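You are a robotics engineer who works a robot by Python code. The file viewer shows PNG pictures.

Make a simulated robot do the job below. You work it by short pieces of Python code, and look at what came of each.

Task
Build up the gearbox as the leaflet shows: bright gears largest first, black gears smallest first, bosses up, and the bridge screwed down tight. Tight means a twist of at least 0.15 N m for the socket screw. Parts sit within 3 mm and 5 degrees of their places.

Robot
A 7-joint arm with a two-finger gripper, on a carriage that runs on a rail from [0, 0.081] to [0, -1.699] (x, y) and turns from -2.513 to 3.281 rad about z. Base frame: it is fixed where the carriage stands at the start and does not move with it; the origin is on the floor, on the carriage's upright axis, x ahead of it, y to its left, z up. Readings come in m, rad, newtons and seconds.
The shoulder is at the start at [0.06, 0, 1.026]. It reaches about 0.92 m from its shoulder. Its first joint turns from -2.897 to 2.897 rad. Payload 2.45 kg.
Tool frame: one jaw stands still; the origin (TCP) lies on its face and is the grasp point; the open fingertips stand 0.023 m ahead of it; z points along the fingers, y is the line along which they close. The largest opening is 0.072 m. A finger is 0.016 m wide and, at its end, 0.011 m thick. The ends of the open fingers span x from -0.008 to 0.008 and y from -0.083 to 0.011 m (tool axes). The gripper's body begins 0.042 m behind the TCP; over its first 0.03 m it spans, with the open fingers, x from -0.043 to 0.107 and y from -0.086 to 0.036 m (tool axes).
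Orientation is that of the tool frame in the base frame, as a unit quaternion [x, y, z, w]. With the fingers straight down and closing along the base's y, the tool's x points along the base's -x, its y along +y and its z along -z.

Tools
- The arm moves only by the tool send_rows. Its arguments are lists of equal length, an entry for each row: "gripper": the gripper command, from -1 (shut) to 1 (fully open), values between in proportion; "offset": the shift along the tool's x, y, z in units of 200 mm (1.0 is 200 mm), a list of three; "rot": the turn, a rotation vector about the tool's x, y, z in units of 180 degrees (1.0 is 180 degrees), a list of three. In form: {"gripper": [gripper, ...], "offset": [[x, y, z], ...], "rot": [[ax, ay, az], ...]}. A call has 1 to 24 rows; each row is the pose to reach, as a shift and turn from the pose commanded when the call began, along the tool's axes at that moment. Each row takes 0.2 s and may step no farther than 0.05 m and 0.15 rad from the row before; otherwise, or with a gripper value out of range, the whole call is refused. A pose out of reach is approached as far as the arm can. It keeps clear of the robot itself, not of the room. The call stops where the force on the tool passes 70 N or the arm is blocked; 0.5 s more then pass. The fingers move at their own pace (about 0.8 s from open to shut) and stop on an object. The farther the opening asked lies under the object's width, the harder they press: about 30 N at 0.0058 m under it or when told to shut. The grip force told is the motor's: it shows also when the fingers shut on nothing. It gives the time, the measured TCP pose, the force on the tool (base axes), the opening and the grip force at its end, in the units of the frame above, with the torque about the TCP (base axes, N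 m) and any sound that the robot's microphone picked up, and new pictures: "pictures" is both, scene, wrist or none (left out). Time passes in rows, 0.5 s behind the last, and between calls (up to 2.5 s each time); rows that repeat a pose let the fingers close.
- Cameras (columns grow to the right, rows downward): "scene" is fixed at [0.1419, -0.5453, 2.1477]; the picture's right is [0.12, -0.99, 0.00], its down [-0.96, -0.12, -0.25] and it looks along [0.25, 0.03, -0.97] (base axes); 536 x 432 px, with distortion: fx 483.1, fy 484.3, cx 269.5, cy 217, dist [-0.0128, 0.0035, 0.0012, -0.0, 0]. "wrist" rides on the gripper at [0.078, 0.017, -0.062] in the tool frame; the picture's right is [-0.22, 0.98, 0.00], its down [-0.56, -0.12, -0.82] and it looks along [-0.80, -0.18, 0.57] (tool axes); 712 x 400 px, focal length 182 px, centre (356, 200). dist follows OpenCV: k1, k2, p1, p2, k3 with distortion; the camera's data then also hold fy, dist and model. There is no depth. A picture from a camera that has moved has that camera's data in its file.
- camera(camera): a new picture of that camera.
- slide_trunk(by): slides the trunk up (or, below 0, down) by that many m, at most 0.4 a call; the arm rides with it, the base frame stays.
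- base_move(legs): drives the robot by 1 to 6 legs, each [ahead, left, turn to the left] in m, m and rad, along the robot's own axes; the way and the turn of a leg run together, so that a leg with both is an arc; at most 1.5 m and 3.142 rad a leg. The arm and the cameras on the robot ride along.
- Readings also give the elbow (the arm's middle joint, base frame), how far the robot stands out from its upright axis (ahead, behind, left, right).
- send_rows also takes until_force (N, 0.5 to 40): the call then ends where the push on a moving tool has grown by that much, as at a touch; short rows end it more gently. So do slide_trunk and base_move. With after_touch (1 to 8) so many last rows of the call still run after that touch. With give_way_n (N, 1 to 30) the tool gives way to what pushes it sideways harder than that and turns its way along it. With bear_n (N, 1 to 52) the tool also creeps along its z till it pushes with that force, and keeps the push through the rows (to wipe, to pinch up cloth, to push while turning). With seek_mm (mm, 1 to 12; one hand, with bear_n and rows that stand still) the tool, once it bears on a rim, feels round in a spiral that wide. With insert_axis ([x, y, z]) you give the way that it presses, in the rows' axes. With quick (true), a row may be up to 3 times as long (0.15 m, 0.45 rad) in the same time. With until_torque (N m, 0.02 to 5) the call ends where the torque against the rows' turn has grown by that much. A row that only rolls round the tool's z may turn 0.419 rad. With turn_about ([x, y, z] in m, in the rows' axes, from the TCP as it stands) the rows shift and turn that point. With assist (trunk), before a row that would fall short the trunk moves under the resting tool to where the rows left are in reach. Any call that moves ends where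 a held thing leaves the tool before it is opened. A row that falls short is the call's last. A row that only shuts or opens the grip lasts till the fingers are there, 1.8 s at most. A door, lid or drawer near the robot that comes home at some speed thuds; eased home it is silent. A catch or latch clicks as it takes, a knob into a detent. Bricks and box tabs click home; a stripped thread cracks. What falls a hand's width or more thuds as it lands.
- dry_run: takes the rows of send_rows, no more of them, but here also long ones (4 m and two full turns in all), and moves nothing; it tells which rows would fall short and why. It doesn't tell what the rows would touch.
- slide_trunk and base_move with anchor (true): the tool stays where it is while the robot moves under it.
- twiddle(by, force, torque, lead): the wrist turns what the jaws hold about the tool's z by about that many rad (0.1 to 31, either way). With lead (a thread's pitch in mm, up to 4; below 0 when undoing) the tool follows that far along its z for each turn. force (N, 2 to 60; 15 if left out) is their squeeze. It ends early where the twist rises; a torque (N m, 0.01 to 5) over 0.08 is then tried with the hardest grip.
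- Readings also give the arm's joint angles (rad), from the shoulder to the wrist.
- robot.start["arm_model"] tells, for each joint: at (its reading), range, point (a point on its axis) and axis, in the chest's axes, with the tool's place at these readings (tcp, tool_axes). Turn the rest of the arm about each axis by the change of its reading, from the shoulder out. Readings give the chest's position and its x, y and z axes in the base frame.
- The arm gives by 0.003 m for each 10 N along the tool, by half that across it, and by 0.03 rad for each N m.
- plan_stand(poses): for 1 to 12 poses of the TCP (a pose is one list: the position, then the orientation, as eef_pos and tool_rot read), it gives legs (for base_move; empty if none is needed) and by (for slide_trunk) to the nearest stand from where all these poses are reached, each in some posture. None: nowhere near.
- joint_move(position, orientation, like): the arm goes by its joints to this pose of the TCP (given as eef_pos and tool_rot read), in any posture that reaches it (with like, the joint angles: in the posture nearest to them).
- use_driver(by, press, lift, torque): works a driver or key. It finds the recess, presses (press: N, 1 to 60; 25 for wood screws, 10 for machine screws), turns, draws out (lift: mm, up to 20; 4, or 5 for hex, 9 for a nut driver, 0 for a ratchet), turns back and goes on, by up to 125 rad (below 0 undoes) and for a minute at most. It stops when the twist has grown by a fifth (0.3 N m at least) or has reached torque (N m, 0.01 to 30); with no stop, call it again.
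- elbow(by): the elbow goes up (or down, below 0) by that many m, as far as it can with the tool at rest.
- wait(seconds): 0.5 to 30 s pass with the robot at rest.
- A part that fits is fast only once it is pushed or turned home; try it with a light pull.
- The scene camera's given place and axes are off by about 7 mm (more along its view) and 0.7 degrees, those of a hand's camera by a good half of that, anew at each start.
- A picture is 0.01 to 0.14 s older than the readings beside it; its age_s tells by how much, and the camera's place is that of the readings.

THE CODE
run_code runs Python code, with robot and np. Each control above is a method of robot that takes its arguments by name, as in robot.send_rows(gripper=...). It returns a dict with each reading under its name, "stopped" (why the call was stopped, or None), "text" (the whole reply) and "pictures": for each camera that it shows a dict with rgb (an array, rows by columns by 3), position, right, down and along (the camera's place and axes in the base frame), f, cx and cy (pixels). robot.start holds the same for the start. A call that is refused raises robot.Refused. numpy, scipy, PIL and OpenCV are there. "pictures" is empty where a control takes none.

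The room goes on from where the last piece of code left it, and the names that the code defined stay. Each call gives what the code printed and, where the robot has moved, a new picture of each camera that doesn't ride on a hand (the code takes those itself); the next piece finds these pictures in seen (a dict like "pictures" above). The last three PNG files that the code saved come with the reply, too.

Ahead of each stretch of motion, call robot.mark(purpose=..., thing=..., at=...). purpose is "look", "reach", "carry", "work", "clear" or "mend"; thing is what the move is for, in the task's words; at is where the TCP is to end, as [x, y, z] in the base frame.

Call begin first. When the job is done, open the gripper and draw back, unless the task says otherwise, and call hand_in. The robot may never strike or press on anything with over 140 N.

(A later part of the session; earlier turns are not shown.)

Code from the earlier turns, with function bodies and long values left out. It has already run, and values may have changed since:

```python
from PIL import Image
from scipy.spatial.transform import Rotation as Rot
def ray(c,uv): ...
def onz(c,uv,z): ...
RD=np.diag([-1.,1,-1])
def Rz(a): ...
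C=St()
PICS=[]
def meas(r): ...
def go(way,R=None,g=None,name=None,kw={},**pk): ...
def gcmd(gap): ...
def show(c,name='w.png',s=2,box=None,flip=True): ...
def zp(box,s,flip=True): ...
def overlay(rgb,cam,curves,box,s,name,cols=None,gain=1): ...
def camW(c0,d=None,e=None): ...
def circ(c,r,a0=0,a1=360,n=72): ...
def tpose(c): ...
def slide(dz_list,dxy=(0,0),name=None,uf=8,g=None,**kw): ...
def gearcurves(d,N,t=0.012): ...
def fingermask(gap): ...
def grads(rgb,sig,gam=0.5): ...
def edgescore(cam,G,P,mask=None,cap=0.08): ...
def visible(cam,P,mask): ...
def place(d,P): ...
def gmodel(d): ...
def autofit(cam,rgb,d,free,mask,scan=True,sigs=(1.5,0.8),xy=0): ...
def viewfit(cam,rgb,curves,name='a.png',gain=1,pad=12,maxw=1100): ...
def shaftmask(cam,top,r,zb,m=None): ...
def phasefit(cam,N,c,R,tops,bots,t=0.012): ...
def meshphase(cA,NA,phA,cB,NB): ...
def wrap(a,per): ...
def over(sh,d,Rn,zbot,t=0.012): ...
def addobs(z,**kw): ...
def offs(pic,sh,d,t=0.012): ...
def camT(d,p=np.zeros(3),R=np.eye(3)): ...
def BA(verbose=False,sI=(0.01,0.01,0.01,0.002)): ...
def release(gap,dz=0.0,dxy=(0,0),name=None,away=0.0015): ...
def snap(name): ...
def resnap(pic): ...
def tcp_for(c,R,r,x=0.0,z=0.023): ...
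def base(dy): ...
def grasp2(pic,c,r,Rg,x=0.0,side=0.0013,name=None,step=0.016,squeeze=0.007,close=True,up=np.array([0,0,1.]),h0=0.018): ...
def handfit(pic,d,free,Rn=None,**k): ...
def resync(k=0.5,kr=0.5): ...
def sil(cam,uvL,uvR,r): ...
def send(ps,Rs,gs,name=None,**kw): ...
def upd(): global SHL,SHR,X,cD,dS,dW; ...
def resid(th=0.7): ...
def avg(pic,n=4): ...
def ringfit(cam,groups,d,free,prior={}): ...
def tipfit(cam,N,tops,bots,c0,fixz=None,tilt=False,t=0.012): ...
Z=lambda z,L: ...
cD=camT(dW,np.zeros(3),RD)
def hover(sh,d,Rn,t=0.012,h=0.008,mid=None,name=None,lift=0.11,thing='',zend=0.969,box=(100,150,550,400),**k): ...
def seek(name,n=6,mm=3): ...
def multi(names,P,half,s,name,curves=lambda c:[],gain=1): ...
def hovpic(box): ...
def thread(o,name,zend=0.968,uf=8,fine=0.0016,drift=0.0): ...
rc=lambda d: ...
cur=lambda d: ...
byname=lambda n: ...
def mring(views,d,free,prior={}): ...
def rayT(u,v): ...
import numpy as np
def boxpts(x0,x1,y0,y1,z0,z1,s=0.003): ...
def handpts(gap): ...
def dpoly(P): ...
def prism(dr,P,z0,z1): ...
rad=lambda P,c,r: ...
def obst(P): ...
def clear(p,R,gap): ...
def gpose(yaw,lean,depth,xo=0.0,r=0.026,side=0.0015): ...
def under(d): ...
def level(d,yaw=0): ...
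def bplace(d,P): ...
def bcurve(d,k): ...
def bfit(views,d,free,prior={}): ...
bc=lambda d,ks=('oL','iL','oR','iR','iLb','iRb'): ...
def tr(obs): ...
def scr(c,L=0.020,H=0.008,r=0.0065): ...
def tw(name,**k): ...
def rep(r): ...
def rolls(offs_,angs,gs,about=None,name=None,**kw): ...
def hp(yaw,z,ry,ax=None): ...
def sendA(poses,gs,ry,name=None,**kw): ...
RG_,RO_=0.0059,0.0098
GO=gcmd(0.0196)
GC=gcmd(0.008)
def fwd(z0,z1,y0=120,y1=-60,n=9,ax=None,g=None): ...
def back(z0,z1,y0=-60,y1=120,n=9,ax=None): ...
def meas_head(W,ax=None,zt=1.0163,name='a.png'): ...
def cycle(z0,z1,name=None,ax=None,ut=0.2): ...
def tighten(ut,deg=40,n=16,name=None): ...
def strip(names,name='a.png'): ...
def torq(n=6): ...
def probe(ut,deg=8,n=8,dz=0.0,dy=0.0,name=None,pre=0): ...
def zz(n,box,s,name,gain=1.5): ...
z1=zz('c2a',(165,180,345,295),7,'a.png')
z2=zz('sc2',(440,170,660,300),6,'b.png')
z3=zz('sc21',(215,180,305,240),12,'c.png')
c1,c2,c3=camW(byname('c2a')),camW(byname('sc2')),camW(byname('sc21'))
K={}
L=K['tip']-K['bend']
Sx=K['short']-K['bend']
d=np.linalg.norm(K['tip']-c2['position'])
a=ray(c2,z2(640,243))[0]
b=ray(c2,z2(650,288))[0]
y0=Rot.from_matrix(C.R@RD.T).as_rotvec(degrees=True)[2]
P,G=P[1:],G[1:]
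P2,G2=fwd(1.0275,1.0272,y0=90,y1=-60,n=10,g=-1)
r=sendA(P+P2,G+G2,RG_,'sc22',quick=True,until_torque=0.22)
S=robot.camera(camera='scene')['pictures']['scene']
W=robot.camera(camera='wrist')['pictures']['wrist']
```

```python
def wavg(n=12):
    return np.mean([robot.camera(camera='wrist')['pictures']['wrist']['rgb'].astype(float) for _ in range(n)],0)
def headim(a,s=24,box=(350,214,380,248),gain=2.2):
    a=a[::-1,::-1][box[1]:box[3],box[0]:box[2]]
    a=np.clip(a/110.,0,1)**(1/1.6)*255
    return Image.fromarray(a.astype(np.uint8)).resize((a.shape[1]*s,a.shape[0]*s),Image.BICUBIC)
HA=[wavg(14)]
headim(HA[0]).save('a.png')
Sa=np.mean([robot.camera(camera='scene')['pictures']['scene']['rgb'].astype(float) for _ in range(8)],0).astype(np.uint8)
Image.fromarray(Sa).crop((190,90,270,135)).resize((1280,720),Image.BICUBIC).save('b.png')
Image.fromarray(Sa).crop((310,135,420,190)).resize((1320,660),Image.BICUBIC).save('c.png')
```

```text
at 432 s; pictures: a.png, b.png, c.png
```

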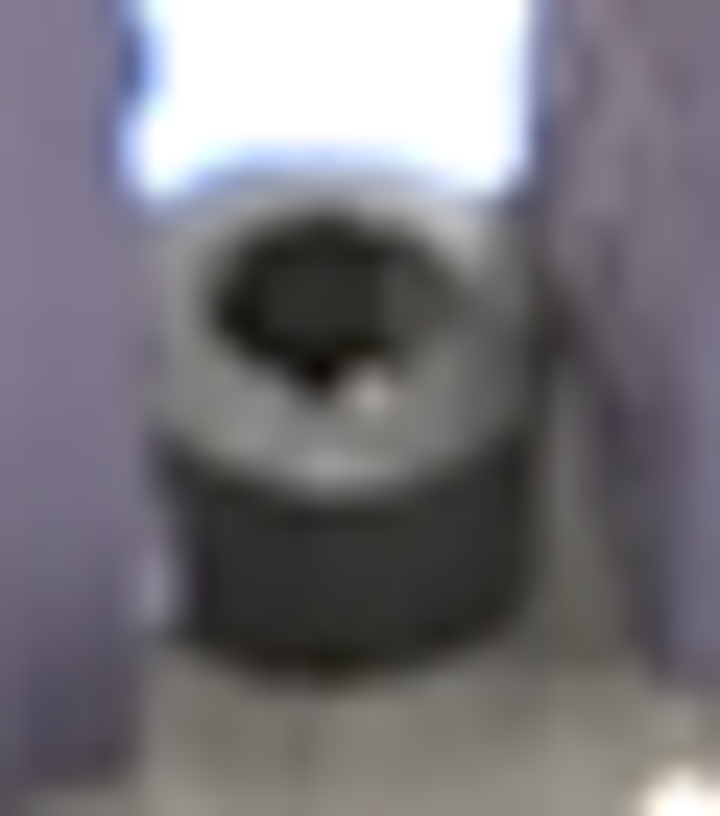

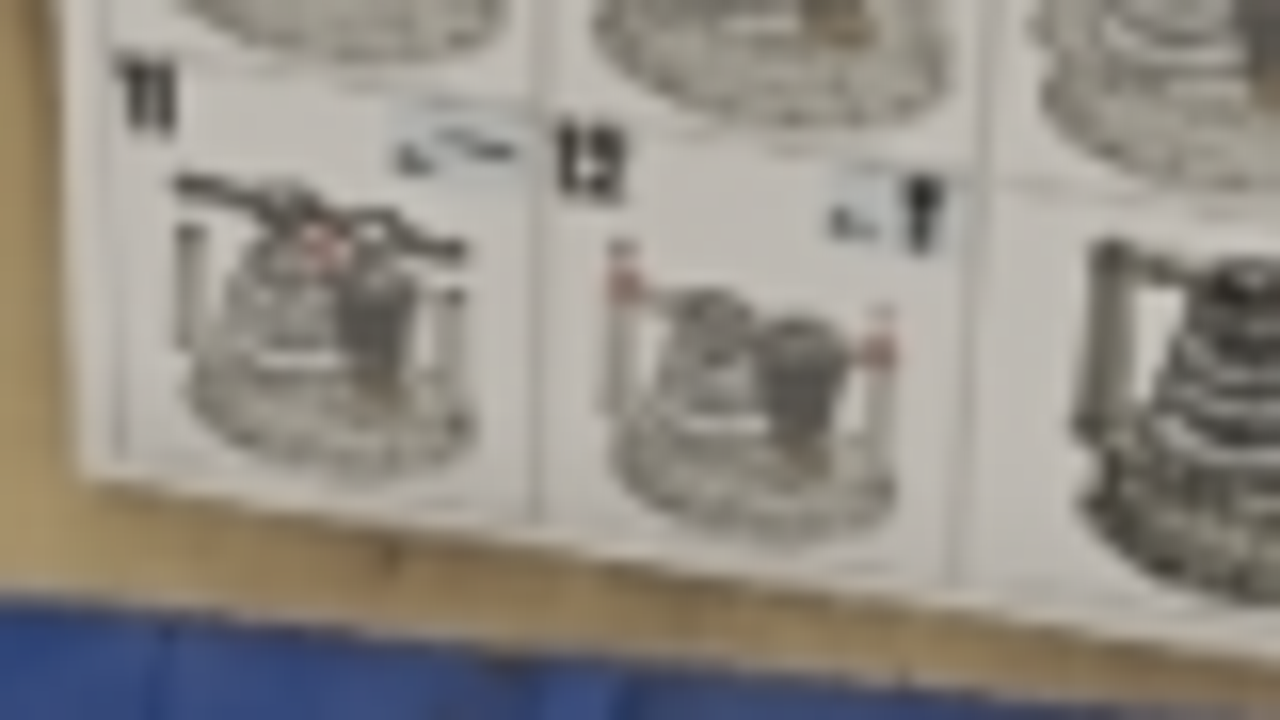

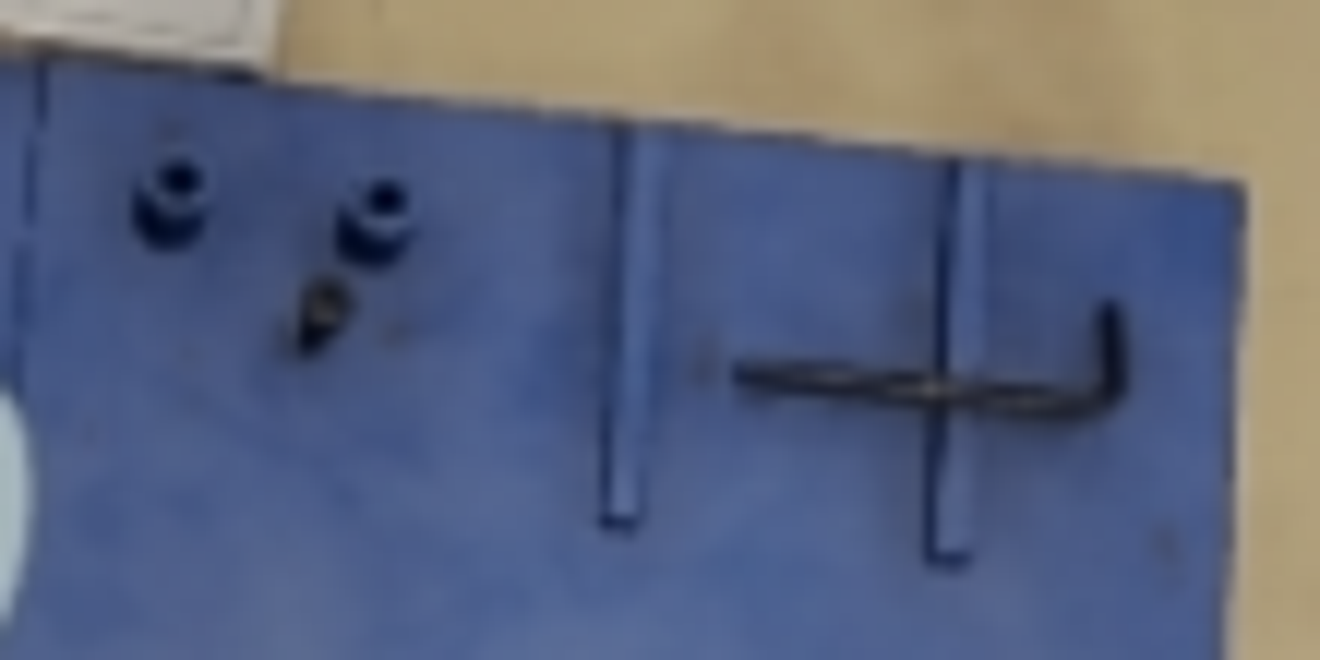

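```python
robot.mark(purpose='work',thing='socket screw (right post)',at=[0.4758,-0.5515,1.027])
r=probe(0.22,deg=30,n=10,dy=0.0035,pre=2,name='sc23')
print(r['text'])
HA.append(wavg(14))
im=Image.new('RGB',(1440,816)); im.paste(headim(HA[-2]),(0,0)); im.paste(headim(HA[-1]),(720,0)); im.save('a.png')
```

```text
t 434.4 pos [ 0.4746 -0.5496  1.0283] err [2.3 1.9 1.1] rot err [ 0.   -0.32  0.16] tilt [0.0057 0.    ] F [12.9, 1.6, -0.7] T [0.08, -0.27, 0.05] gap 0.0115 grip 29.7 q [-0.609, 0.396, -0.855, 2.037, 0.12, 1.018, 0.834] ['elbow: [0.2269, -0.4444, 1.3912]']
>> none 0.22 turned 30.0 axis torque 0.059 F tool [ 1.6 12.9  0.8]
time_s: 434.4
eef_pos: [0.4746, -0.5496, 1.0283]
tool_rot: [0.706, 0.708, 0.002, 0.002]
contact_force: [12.9, 1.6, -0.7]
torque: [0.08, -0.27, 0.05]
finger_gap: 0.0115
grip_force: 29.7
joint angles: [-0.609, 0.396, -0.855, 2.037, 0.12, 1.018, 0.834]
elbow: [0.2269, -0.4444, 1.3912]
joints allow a turn about the tool's z of: [4.014, -4.363]
trunk travel left (down, up): [-0.508, 0.082]
robot x, y, heading: [-0.0001, -0.5235, 0.004]
stands out: [0.539, 0.228, 0.814, 1.387]
chest position: [0.0032, -0.523, 1.0262]
chest axes: [[1.0, 0.0048, -0.0009], [-0.0048, 1.0, -0.0002], [0.0009, 0.0002, 1.0]]
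at 434 s; pictures: scene, a.png
```

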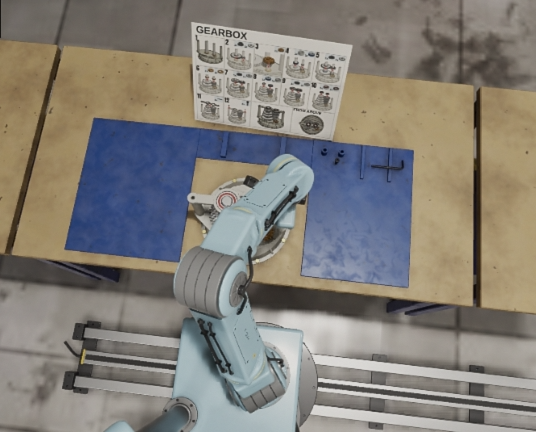

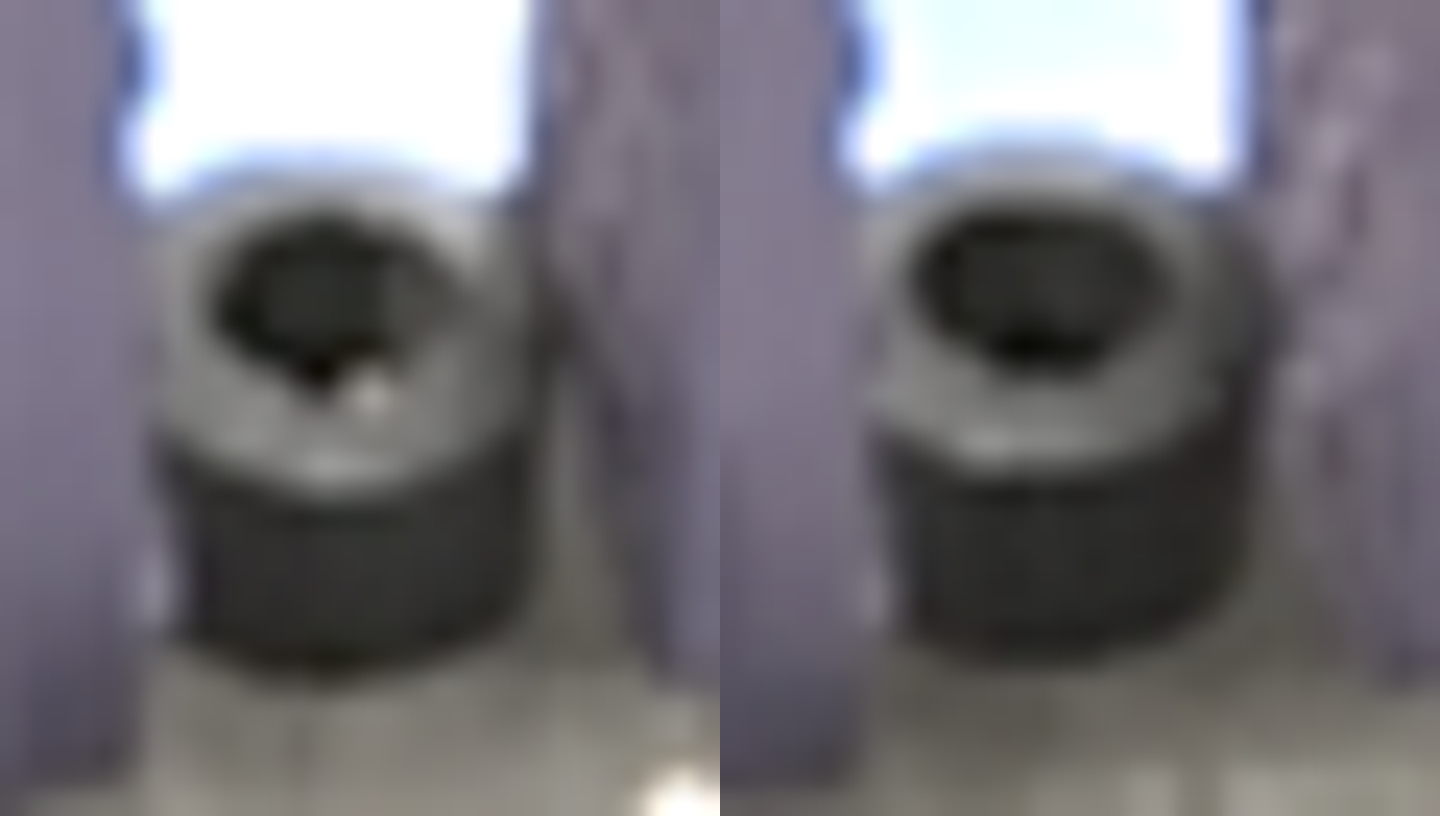

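```python
robot.mark(purpose='clear',thing='socket screw (right post)',at=[0.48,-0.5515,1.05])
P=[hp(-90,1.0275,RG_+0.001),hp(-90,1.028,RO_),hp(-90,1.036,RO_+0.001)]
r=send([p for p,R in P],[R for p,R in P],[gcmd(0.021),gcmd(0.022),gcmd(0.024)])
hv=np.array([0.6677,-0.6695,0.895])
robot.mark(purpose='reach',thing='second socket screw',at=[0.6697,-0.675,0.870])
r=go([[0.485,-0.556,1.065],[0.60,-0.645,1.03],[0.664,-0.669,0.95],hv],RD,gcmd(0.024),'s2a',step=0.04,rnd=0.05,rspan=(0.08,0.85))
W=PICS[-1]; avg(W,5)
overlay(W['rgb'],camW(W),scr([0.6697,-0.6810,0.853],H=0.007,r=0.0063),(320,200,410,290),10,'a.png',gain=1.5)
show(W,'w.png',2)
```

```text
None stop None pos [ 0.4796 -0.551   1.035 ] err mm [-1.1  0.5 -1. ] rot err deg [ 0.08 -0.08 -0.  ] F [-0.1, -0.4, 0.6] T [0.01, -0.03, 0.0] gap 0.0235 grip 0.1 q [-0.604, 0.396, -0.859, 2.009, 0.099, 1.056, 0.834] []
s2a stop None pos [ 0.6673 -0.668   0.8934] err mm [-0.4  1.5 -1.6] rot err deg [0.11 0.46 0.34] F [-0.2, 0.3, -0.6] T [0.04, -0.04, -0.01] gap 0.0235 grip 0.1 q [0.105, 0.929, -0.253, 1.311, -0.047, 1.101, -0.707] []
at 439 s; pictures: scene, a.png, w.png
```

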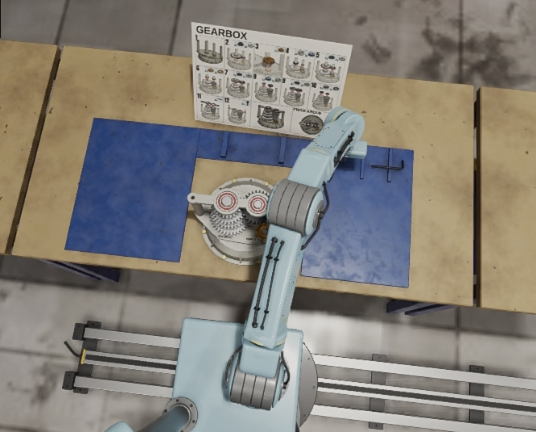

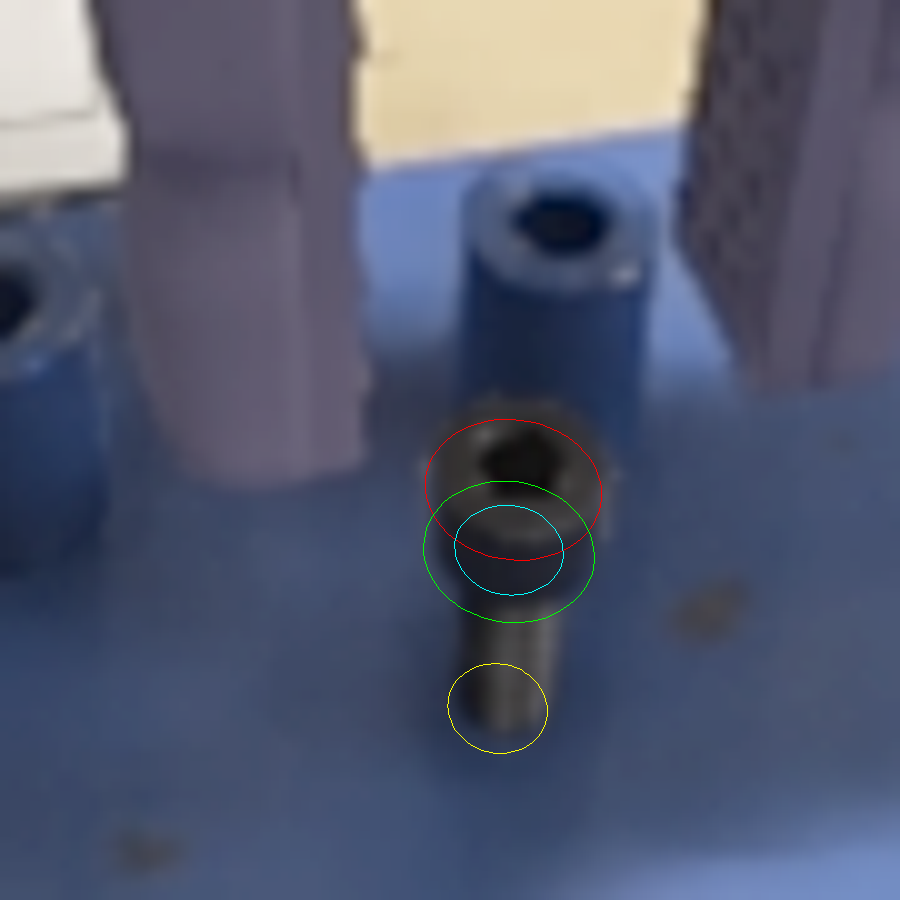

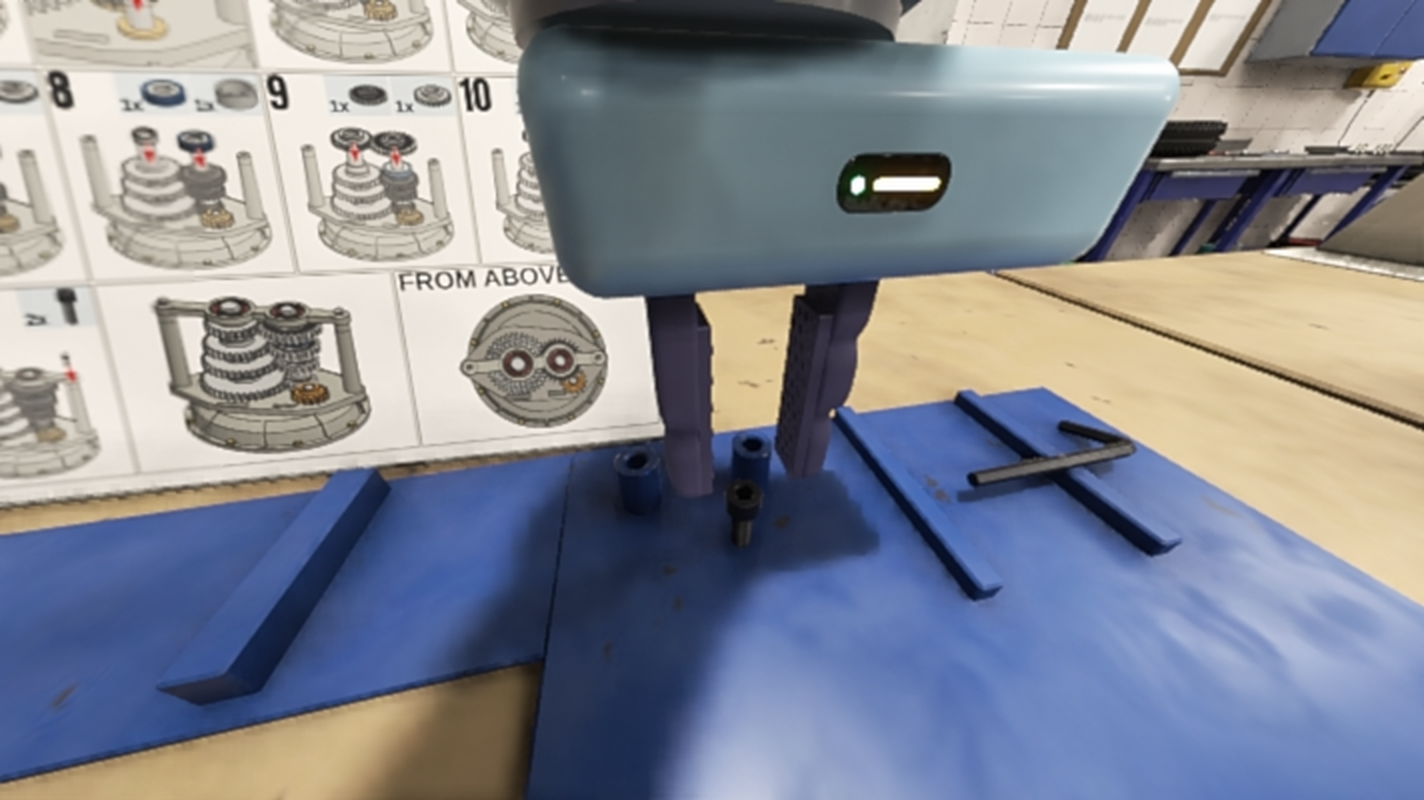

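```python
W=byname('s2a'); cn=camW(W); z=zp((320,200,410,290),10)
hd=onz(cn,[z(521,467)],0.853)[0]; ho=onz(cn,[z(562,222)],0.8465)[0]; print(hd,ho)
p0,R0=tpose(W); print(p0,C.p)
tgt=np.array([hd[0],hd[1]+0.0105,0.8705])+(C.p-p0)*np.array([0.5,0.5,0])
print(tgt)
r=go([[tgt[0],tgt[1],0.883],tgt],RD,gcmd(0.022),'s2b',step=0.012,rnd=0.008)
W=PICS[-1]; avg(W,5)
overlay(W['rgb'],cD,scr([0,-0.010,-0.017],H=0.007,r=0.0063),(335,200,405,280),12,'a.png',gain=1.5)
```

```text
[ 0.6713 -0.6821  0.853 ] [ 0.7024 -0.6952  0.8465]
[ 0.6674 -0.6684  0.8939] [ 0.6677 -0.6695  0.895 ]
[ 0.6715 -0.6721  0.8705]
s2b stop None pos [ 0.6701 -0.671   0.8694] err mm [-1.4  1.1 -1.1] rot err deg [0.   0.11 0.23] F [0.3, 0.2, -0.3] T [0.01, 0.01, 0.03] gap 0.0218 grip 0.2 q [0.112, 0.969, -0.244, 1.307, -0.026, 1.051, -0.695] []
at 440 s; pictures: scene, a.png
```

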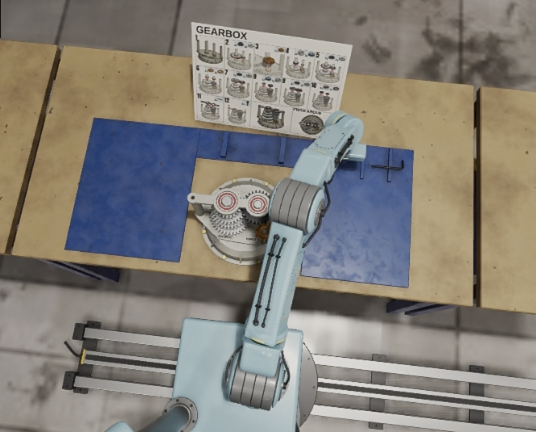

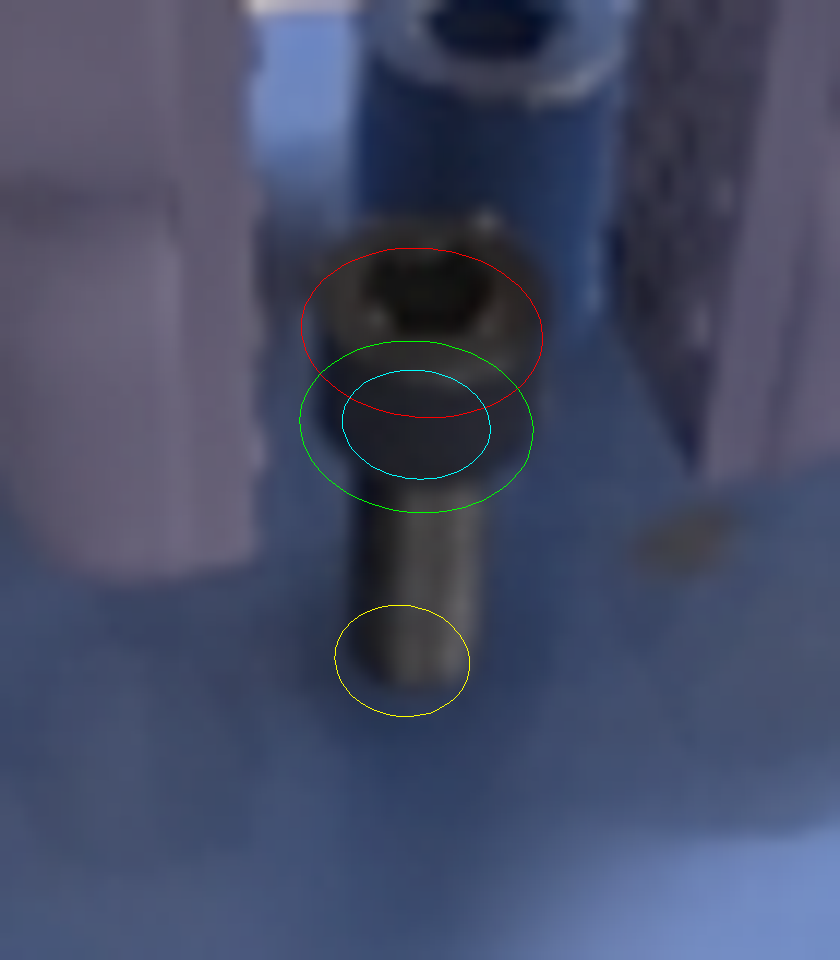

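```python
z=zp((335,200,405,280),12)
for zz_ in (-0.0150,-0.0164,-0.0175): print(onz(cD,[z(428,296)],zz_)[0], onz(cD,[z(413,686)],zz_-0.0273)[0])
print([(p['name'],np.round(p['cp'],4),p['tp']) for p in PICS if p.get('name','').startswith('sc')][:6])
ims=[]
for n in ['sc2','sc3','sc4']:
    Pn=byname(n); overlay(Pn['rgb'],cD,scr([0,-0.010,-0.017],H=0.007,r=0.0063),(335,200,405,280),8,'t.png',gain=1.5); ims.append(Image.open('t.png').copy())
im=Image.new('RGB',(560*3,640)); [im.paste(i,(560*k,0)) for k,i in enumerate(ims)]; im.save('b.png')
```

```text
[ 0.0003 -0.0103 -0.015 ] [-0.0032 -0.0097 -0.0423]
[ 0.0017 -0.0108 -0.0164] [-0.0022 -0.01   -0.0437]
[ 0.0029 -0.0112 -0.0175] [-0.0014 -0.0103 -0.0448]
[('sc1', array([ 0.6695, -0.6261,  0.893 ]), array([ 0.6714, -0.6231,  0.8934])), ('sc2', array([ 0.6703, -0.6279,  0.8698]), array([ 0.6716, -0.6255,  0.8693])), ('sc3', array([ 0.6707, -0.6325,  0.8706]), array([ 0.6708, -0.6317,  0.8718])), ('sc4', array([ 0.4693, -0.5456,  1.0513]), array([ 0.4713, -0.5442,  1.052 ])), ('sc5', array([ 0.4693, -0.5469,  1.0336]), array([ 0.4694, -0.5454,  1.0336])), ('sc6', array([ 0.4633, -0.5504,  1.0323]), array([ 0.4633, -0.5504,  1.0323]))]
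at 440 s; pictures: t.png, b.png
```

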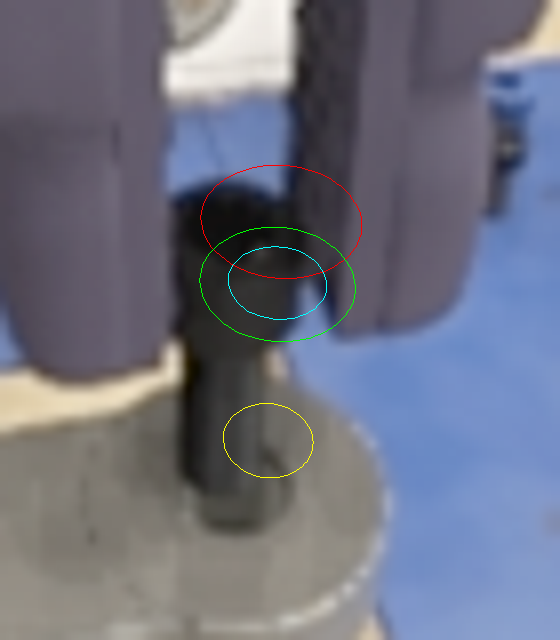

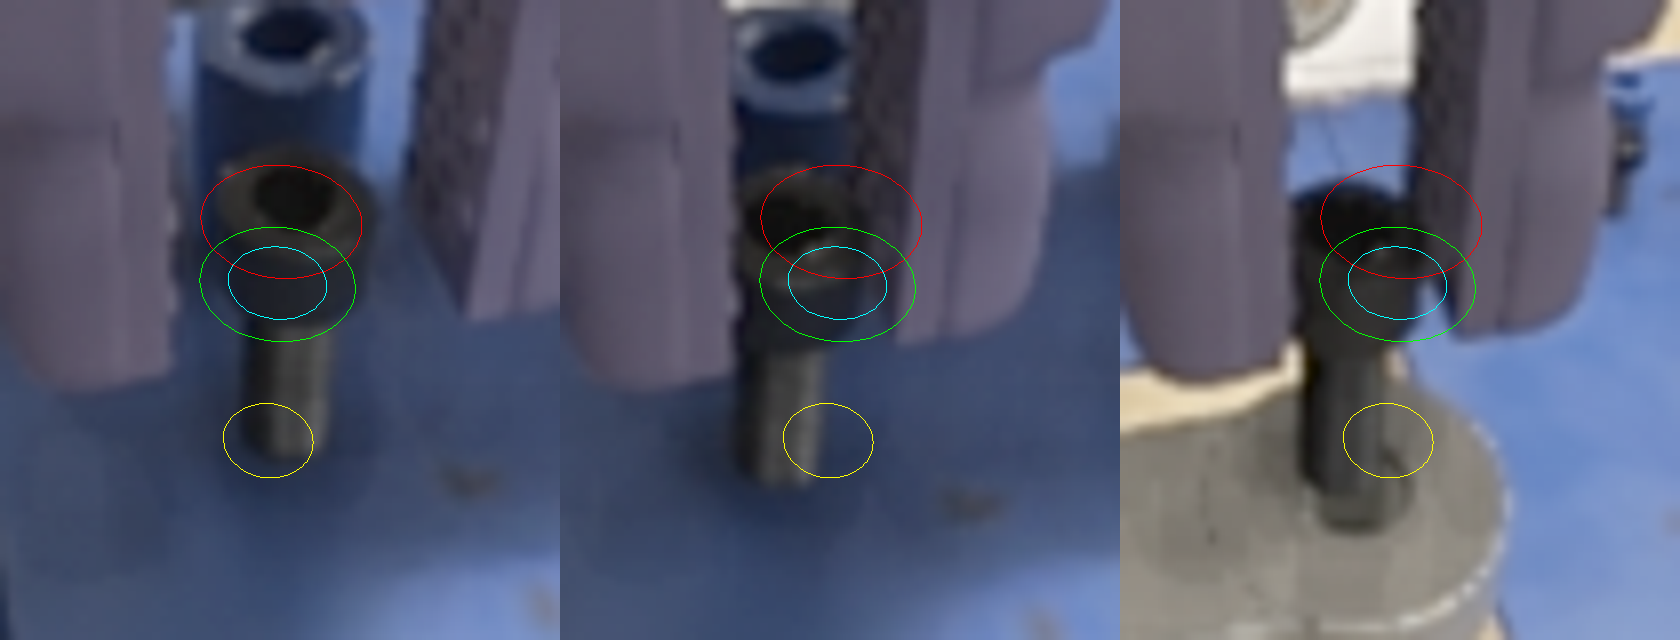

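```python
p=C.p.copy(); t=p+[0.0006,-0.0040,0.0004]
r=send([p+(t-p)*0.55,t,t,t,t],[RD]*5,[gcmd(0.0185),gcmd(0.0155),gcmd(0.012),gcmd(0.008),gcmd(0.005)],'s2c')
W=PICS[-1]; avg(W,5)
overlay(W['rgb'],cD,scr([0.0006,-0.0056,-0.0173],H=0.007,r=0.0063),(335,200,405,280),12,'a.png',gain=1.5)
```

```text
s2c stop None pos [ 0.6719 -0.6743  0.8701] err mm [-0.2  1.8 -0.8] rot err deg [-0.11  0.11  0.34] F [0.3, -0.3, 0.6] T [0.0, -0.03, -0.03] gap 0.0125 grip 24.1 q [0.117, 0.972, -0.243, 1.295, -0.031, 1.059, -0.7] ['mean force: [-0.04, 0.23, 0.36]']
at 442 s; pictures: scene, a.png
```

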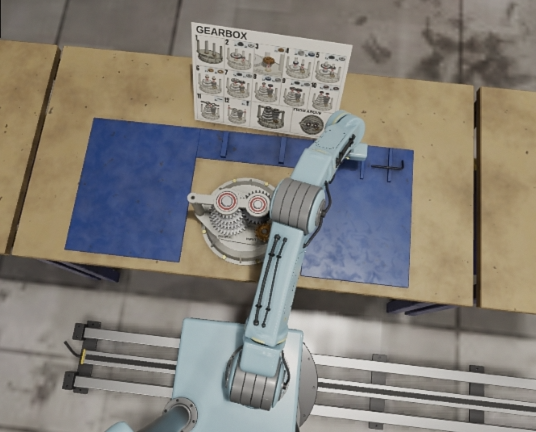

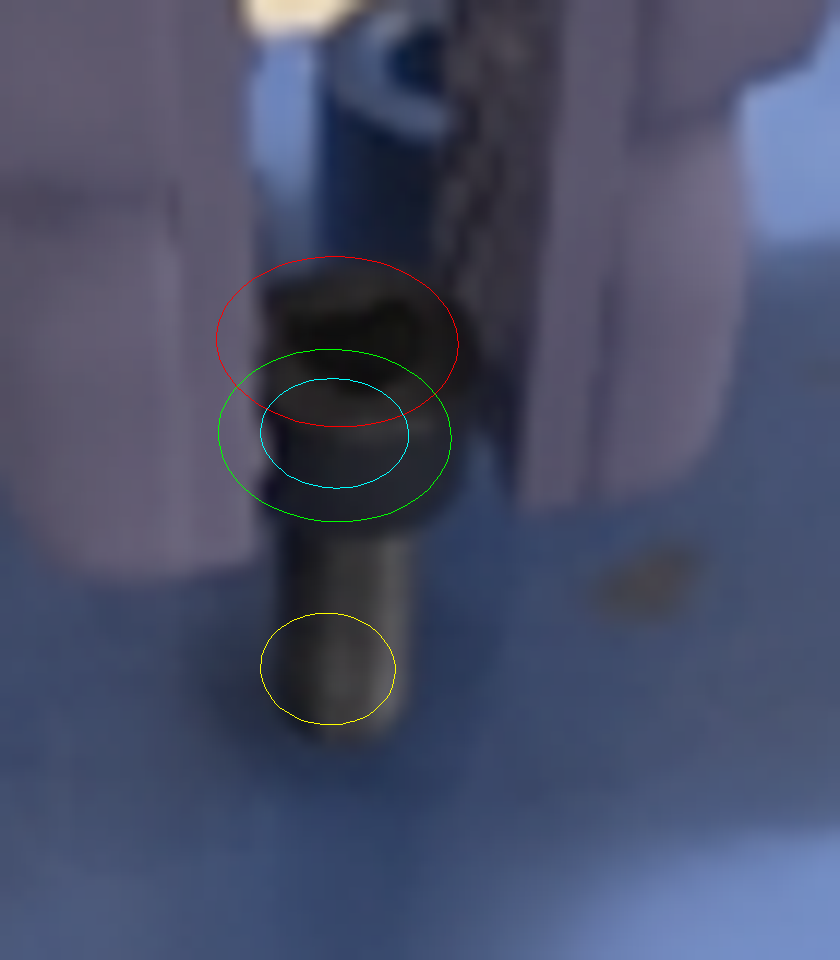

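```python
AXL=np.array([0.4697,-0.3146])
tip2=np.array([0.0005,-0.0060,0.0445])  # tool axes
R=Rz(60)@RD
tgt=np.array([*AXL,1.0075])-R@tip2; print(tgt)
robot.mark(purpose='carry',thing='second socket screw',at=[*np.round(tgt[:2],4),1.034])
r=go([[0.671,-0.676,0.935],[0.60,-0.56,1.075],[0.485,-0.335,1.09],tgt],R,-1,'s2d',step=0.04,rnd=0.05,rspan=(0.15,0.9),gspan=(0,0.05))
W=PICS[-1]; avg(W,6)
print(r['text'])
cn=camW(W); p0,R0=tpose(W); tipW=p0+R0@tip2
overlay(W['rgb'],cn,[circ([*AXL,1.002],0.0135),circ([*AXL,1.002],0.0045),circ(tipW,0.004)],(335,210,405,290),12,'a.png',gain=1.7,cols=['lime','lime','red'])
show(W,'w.png',2)
```

```text
[ 0.4648 -0.3112  1.052 ]
s2d stop None pos [ 0.4646 -0.3113  1.051 ] err mm [-0.2 -0.1 -1. ] rot err deg [-0.27  0.24  0.16] F [-0.1, -0.1, -0.1] T [-0.01, 0.0, 0.01] gap 0.0125 grip 24.8 q [-0.447, 0.347, 0.04, 1.862, -0.314, 1.1, -0.845] []
time_s: 445.1
eef_pos: [0.4646, -0.3113, 1.051]
tool_rot: [-0.501, 0.865, -0.001, -0.003]
contact_force: [-0.1, -0.1, -0.1]
torque: [-0.01, 0.0, 0.01]
finger_gap: 0.0125
grip_force: 24.8
joint angles: [-0.447, 0.347, 0.04, 1.862, -0.314, 1.1, -0.845]
elbow: [0.2181, -0.4416, 1.3943]
joints allow a turn about the tool's z of: [5.934, -2.793]
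trunk travel left (down, up): [-0.508, 0.082]
robot x, y, heading: [-0.0001, -0.5235, 0.004]
stands out: [0.544, 0.228, 0.814, 1.387]
chest position: [-0.0006, -0.5233, 1.0261]
chest axes: [[1.0, 0.0049, 0.0001], [-0.0049, 1.0, 0.0001], [-0.0001, -0.0001, 1.0]]
at 445 s; pictures: scene, a.png, w.png
```

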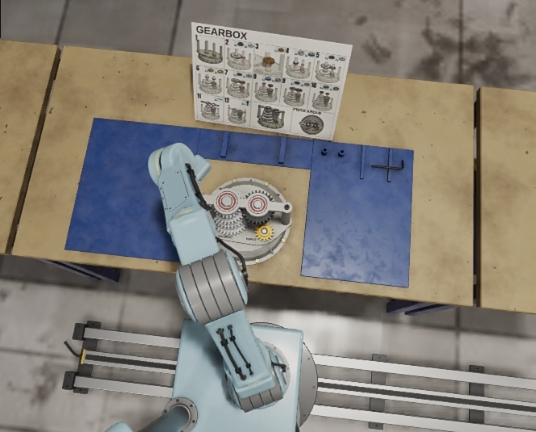

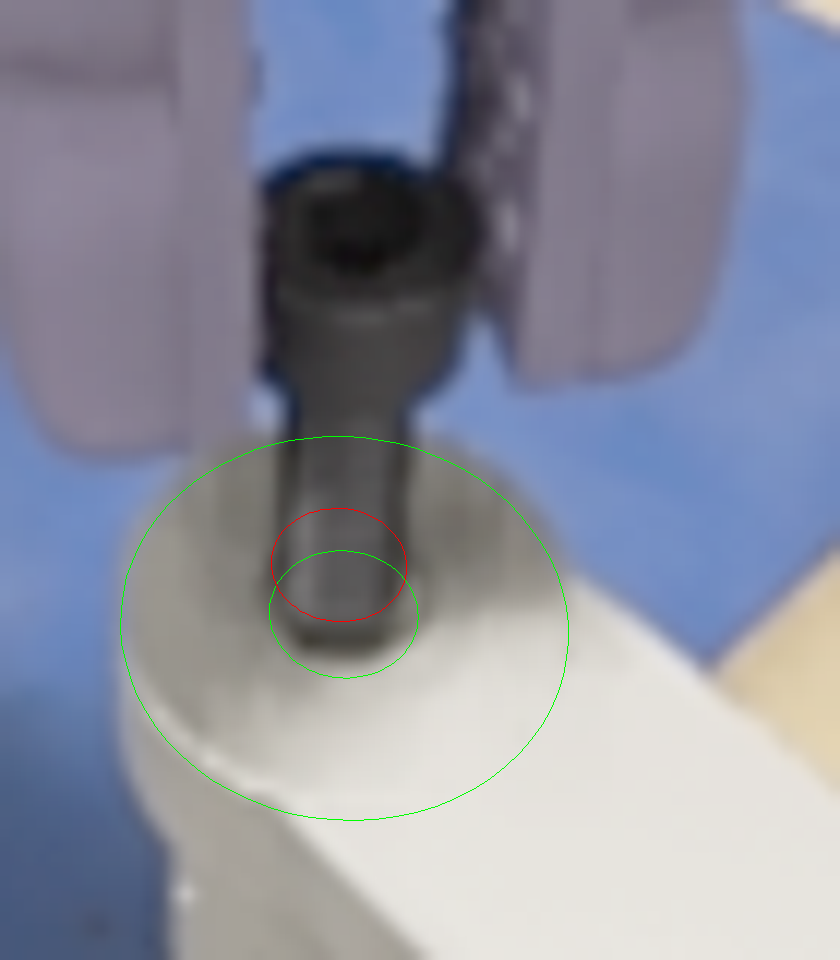

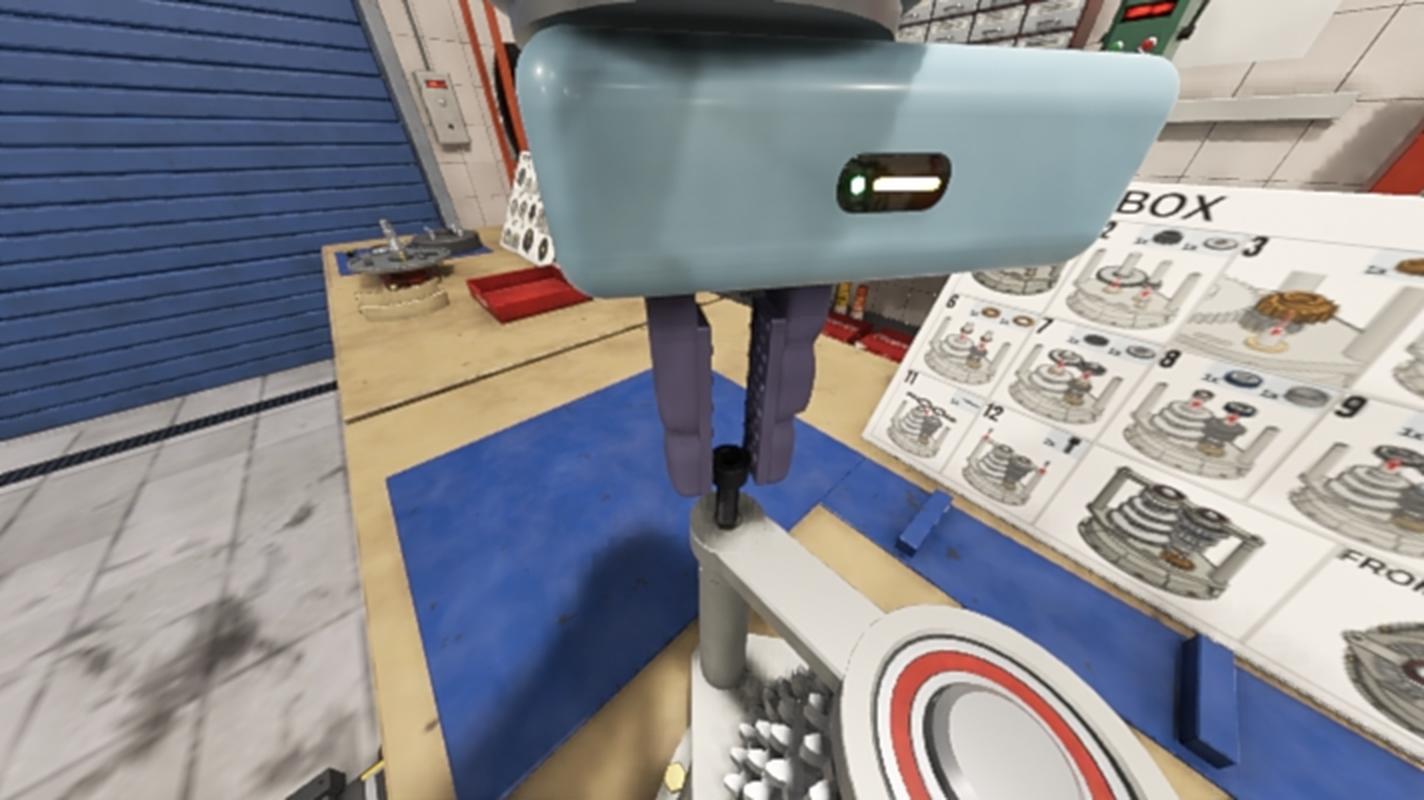

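```python
d=-C.R[:,0]*0.0006
r=slide([0.002,0.004,0.006,0.009,0.012,0.015,0.017,0.019,0.021,0.023],dxy=d[:2],name='s2e',uf=4)
W=PICS[-1]; avg(W,5)
cn=camW(W); p0,R0=tpose(W); tipW=p0+R0@tip2; print(tipW)
overlay(W['rgb'],cn,[circ([*AXL,1.0035],0.0135),circ([*AXL,1.0035],0.0043)],(335,200,405,280),12,'a.png',gain=1.7,cols=['lime','lime','red'])
```

```text
s2e stop stopped in row 9: the force on the tool changed by as much as was asked; the commanded pose now lies on the row's line, as far along as the tool got pos [ 0.4654 -0.3109  1.0329] err mm [ 0.3 -0.3  3.9] rot err deg [-0.17  0.3   0.  ] F [0.4, 1.0, 1.1] T [-0.01, -0.02, -0.03] gap 0.012 grip 24.6 q [-0.447, 0.372, 0.042, 1.885, -0.3, 1.042, -0.826] ["stopped in row 9: the force on the tool changed by as much as was asked; the commanded pose now lies on the row's line, as far along as the tool got"]
[ 0.4698 -0.3142  0.9886]
at 447 s; pictures: scene, a.png
```

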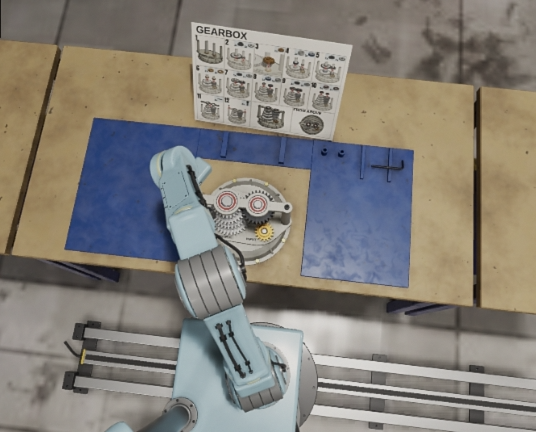

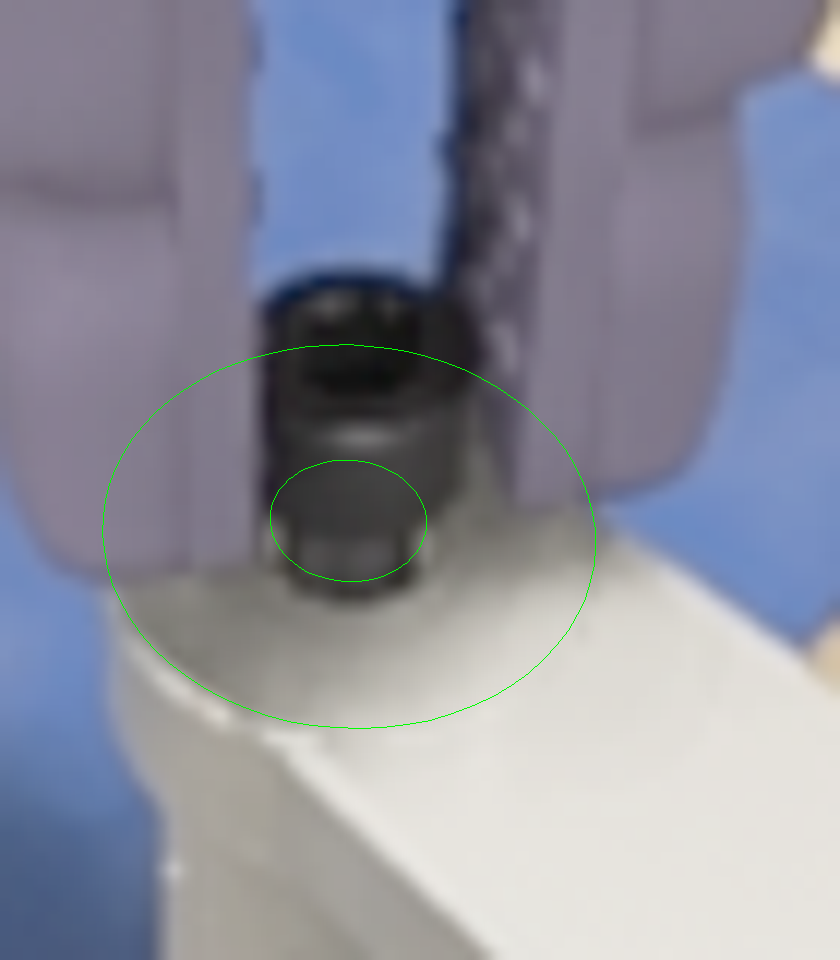

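```python
AXL=np.array([0.4698,-0.3144])
def cyc(z0,z1,name=None,ax=AXL,ut=0.16,ya=60,yb=-120):
    P,G=back(C.p[2],z0,y0=yb,y1=ya,ax=ax); P2,G2=fwd(z0,z1,y0=ya,y1=yb,ax=ax)
    return sendA(P+P2,G+G2,RG_,name,quick=True,until_torque=ut)
robot.mark(purpose='work',thing='second socket screw',at=[*np.round(AXL,4),1.0275])
print(GO,GC,gcmd(0.0))
P,G=fwd(1.0322,1.0310,y0=60,y1=-120,ax=AXL)
r=sendA(P[1:],G[1:],RG_,'s2f',quick=True,until_torque=0.16)
r=cyc(1.0322,1.0308,'s2g')
r=cyc(1.0320,1.0304,'s2h')
def strip2(names,s=8,box=(340,205,396,262)):
    ims=[]
    for n in names:
        Pn=byname(n); overlay(Pn['rgb'],cD,[],box,s,'/tmp/t.png',gain=1.9); ims.append(Image.open('/tmp/t.png').copy())
    im=Image.new('RGB',(ims[0].width*len(ims),ims[0].height)); [im.paste(i,(ims[0].width*k,0)) for k,i in enumerate(ims)]; im.save('b.png')
strip2(['s2f','s2g','s2h'])
```

```text
-0.4555555555555555 -0.7777777777777778 -1.0
t 449.7 pos [ 0.4754 -0.3187  1.0326] err [ 0.5 -1.3  1.6] rot err [-0.21  0.14  0.26] tilt [-0.0025 -0.0037] F [2.0, -6.7, 2.4] T [-0.17, -0.06, 0.05] gap 0.0122 grip 17.9 q [-0.993, 0.468, -0.721, 1.871, 0.073, 1.103, 1.901] ['elbow: [0.1951, -0.3647, 1.3756]']
t 454.7 pos [ 0.4758 -0.3174  1.0309] err [ 0.9 -0.   0.1] rot err [-0.31  0.08 -0.1 ] tilt [-0.0015 -0.0055] F [2.0, -2.9, 0.0] T [0.01, -0.01, 0.0] gap 0.0122 grip 18.1 q [-0.972, 0.464, -0.689, 1.866, 0.056, 1.103, 1.923] ['elbow: [0.1967, -0.3651, 1.3734]']
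t 459.7 pos [ 0.4749 -0.3173  1.032 ] err [-0.   0.   1.6] rot err [-0.1  -0.06  0.26] tilt [ 0.001  -0.0017] F [1.6, -4.0, 3.5] T [-0.13, -0.01, 0.03] gap 0.0122 grip 17.7 q [-0.974, 0.461, -0.691, 1.871, 0.058, 1.098, 1.918] ['elbow: [0.1954, -0.364, 1.3757]']
at 460 s; pictures: scene, t.png, b.png
```

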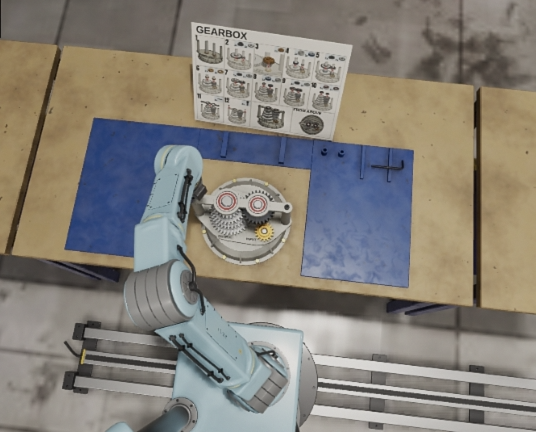

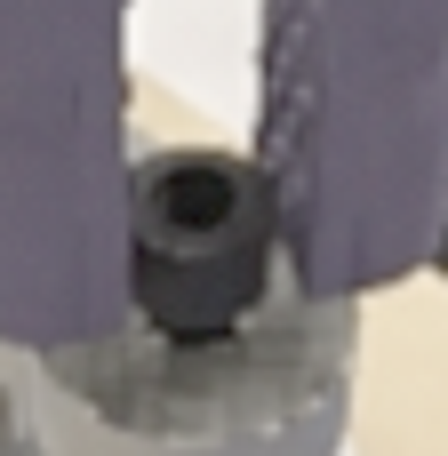

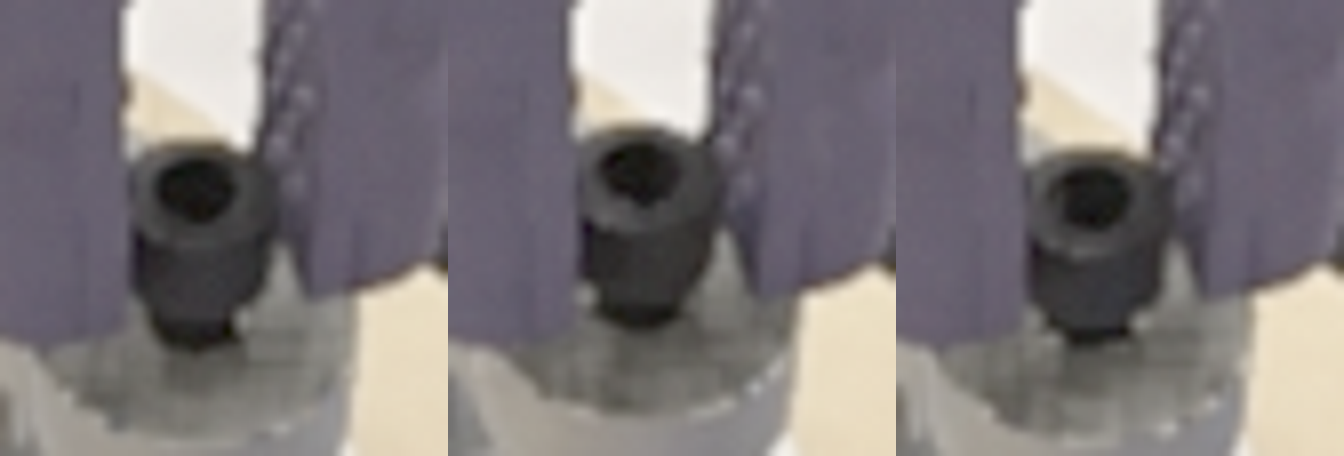

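```python
AXL=np.array([0.4700,-0.3149])
names=[]
for k,z0 in enumerate([1.0312,1.0306,1.0300,1.0294]):
    n='s2i%d'%k; r=cyc(z0,z0-0.0009,n,ax=AXL); names.append(n)
    if r['stopped']: break
strip2(names)
```

```text
t 464.6 pos [ 0.4754 -0.3169  1.0321] err [0.3 1.  1.8] rot err [-0.17  0.3  -0.25] tilt [-0.0052 -0.003 ] F [1.2, -5.9, 1.7] T [-0.08, 0.06, 0.05] gap 0.0122 grip 18.2 q [-0.956, 0.461, -0.668, 1.864, 0.042, 1.105, 1.937] ['elbow: [0.1979, -0.3663, 1.3739]']
t 469.6 pos [ 0.4752 -0.3184  1.0307] err [ 0.1 -0.5  1. ] rot err [-0.31  0.08 -0.41] tilt [-0.0015 -0.0055] F [2.4, -2.1, 2.5] T [-0.04, 0.02, -0.02] gap 0.0122 grip 17.6 q [-0.96, 0.459, -0.672, 1.868, 0.047, 1.098, 1.939] ['elbow: [0.196, -0.3649, 1.3773]']
t 474.9 pos [ 0.4763 -0.3172  1.0298] err [1.2 0.7 0.7] rot err [-0.06  0.1  -0.41] tilt [-0.0017 -0.001 ] F [3.9, -1.2, 0.9] T [-0.01, -0.03, -0.02] gap 0.0122 grip 18.4 q [-0.96, 0.461, -0.672, 1.873, 0.058, 1.089, 1.937] ['elbow: [0.196, -0.3649, 1.3773]']
t 479.9 pos [ 0.4762 -0.3172  1.0293] err [1.1 0.7 0.8] rot err [-0.31  0.08 -0.67] tilt [-0.0015 -0.0055] F [3.6, -3.7, 0.7] T [-0.06, -0.04, 0.0] gap 0.0122 grip 18.3 q [-0.944, 0.457, -0.649, 1.873, 0.045, 1.084, 1.953] ['elbow: [0.2002, -0.3694, 1.3766]']
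at 480 s; pictures: scene, t.png, b.png
```

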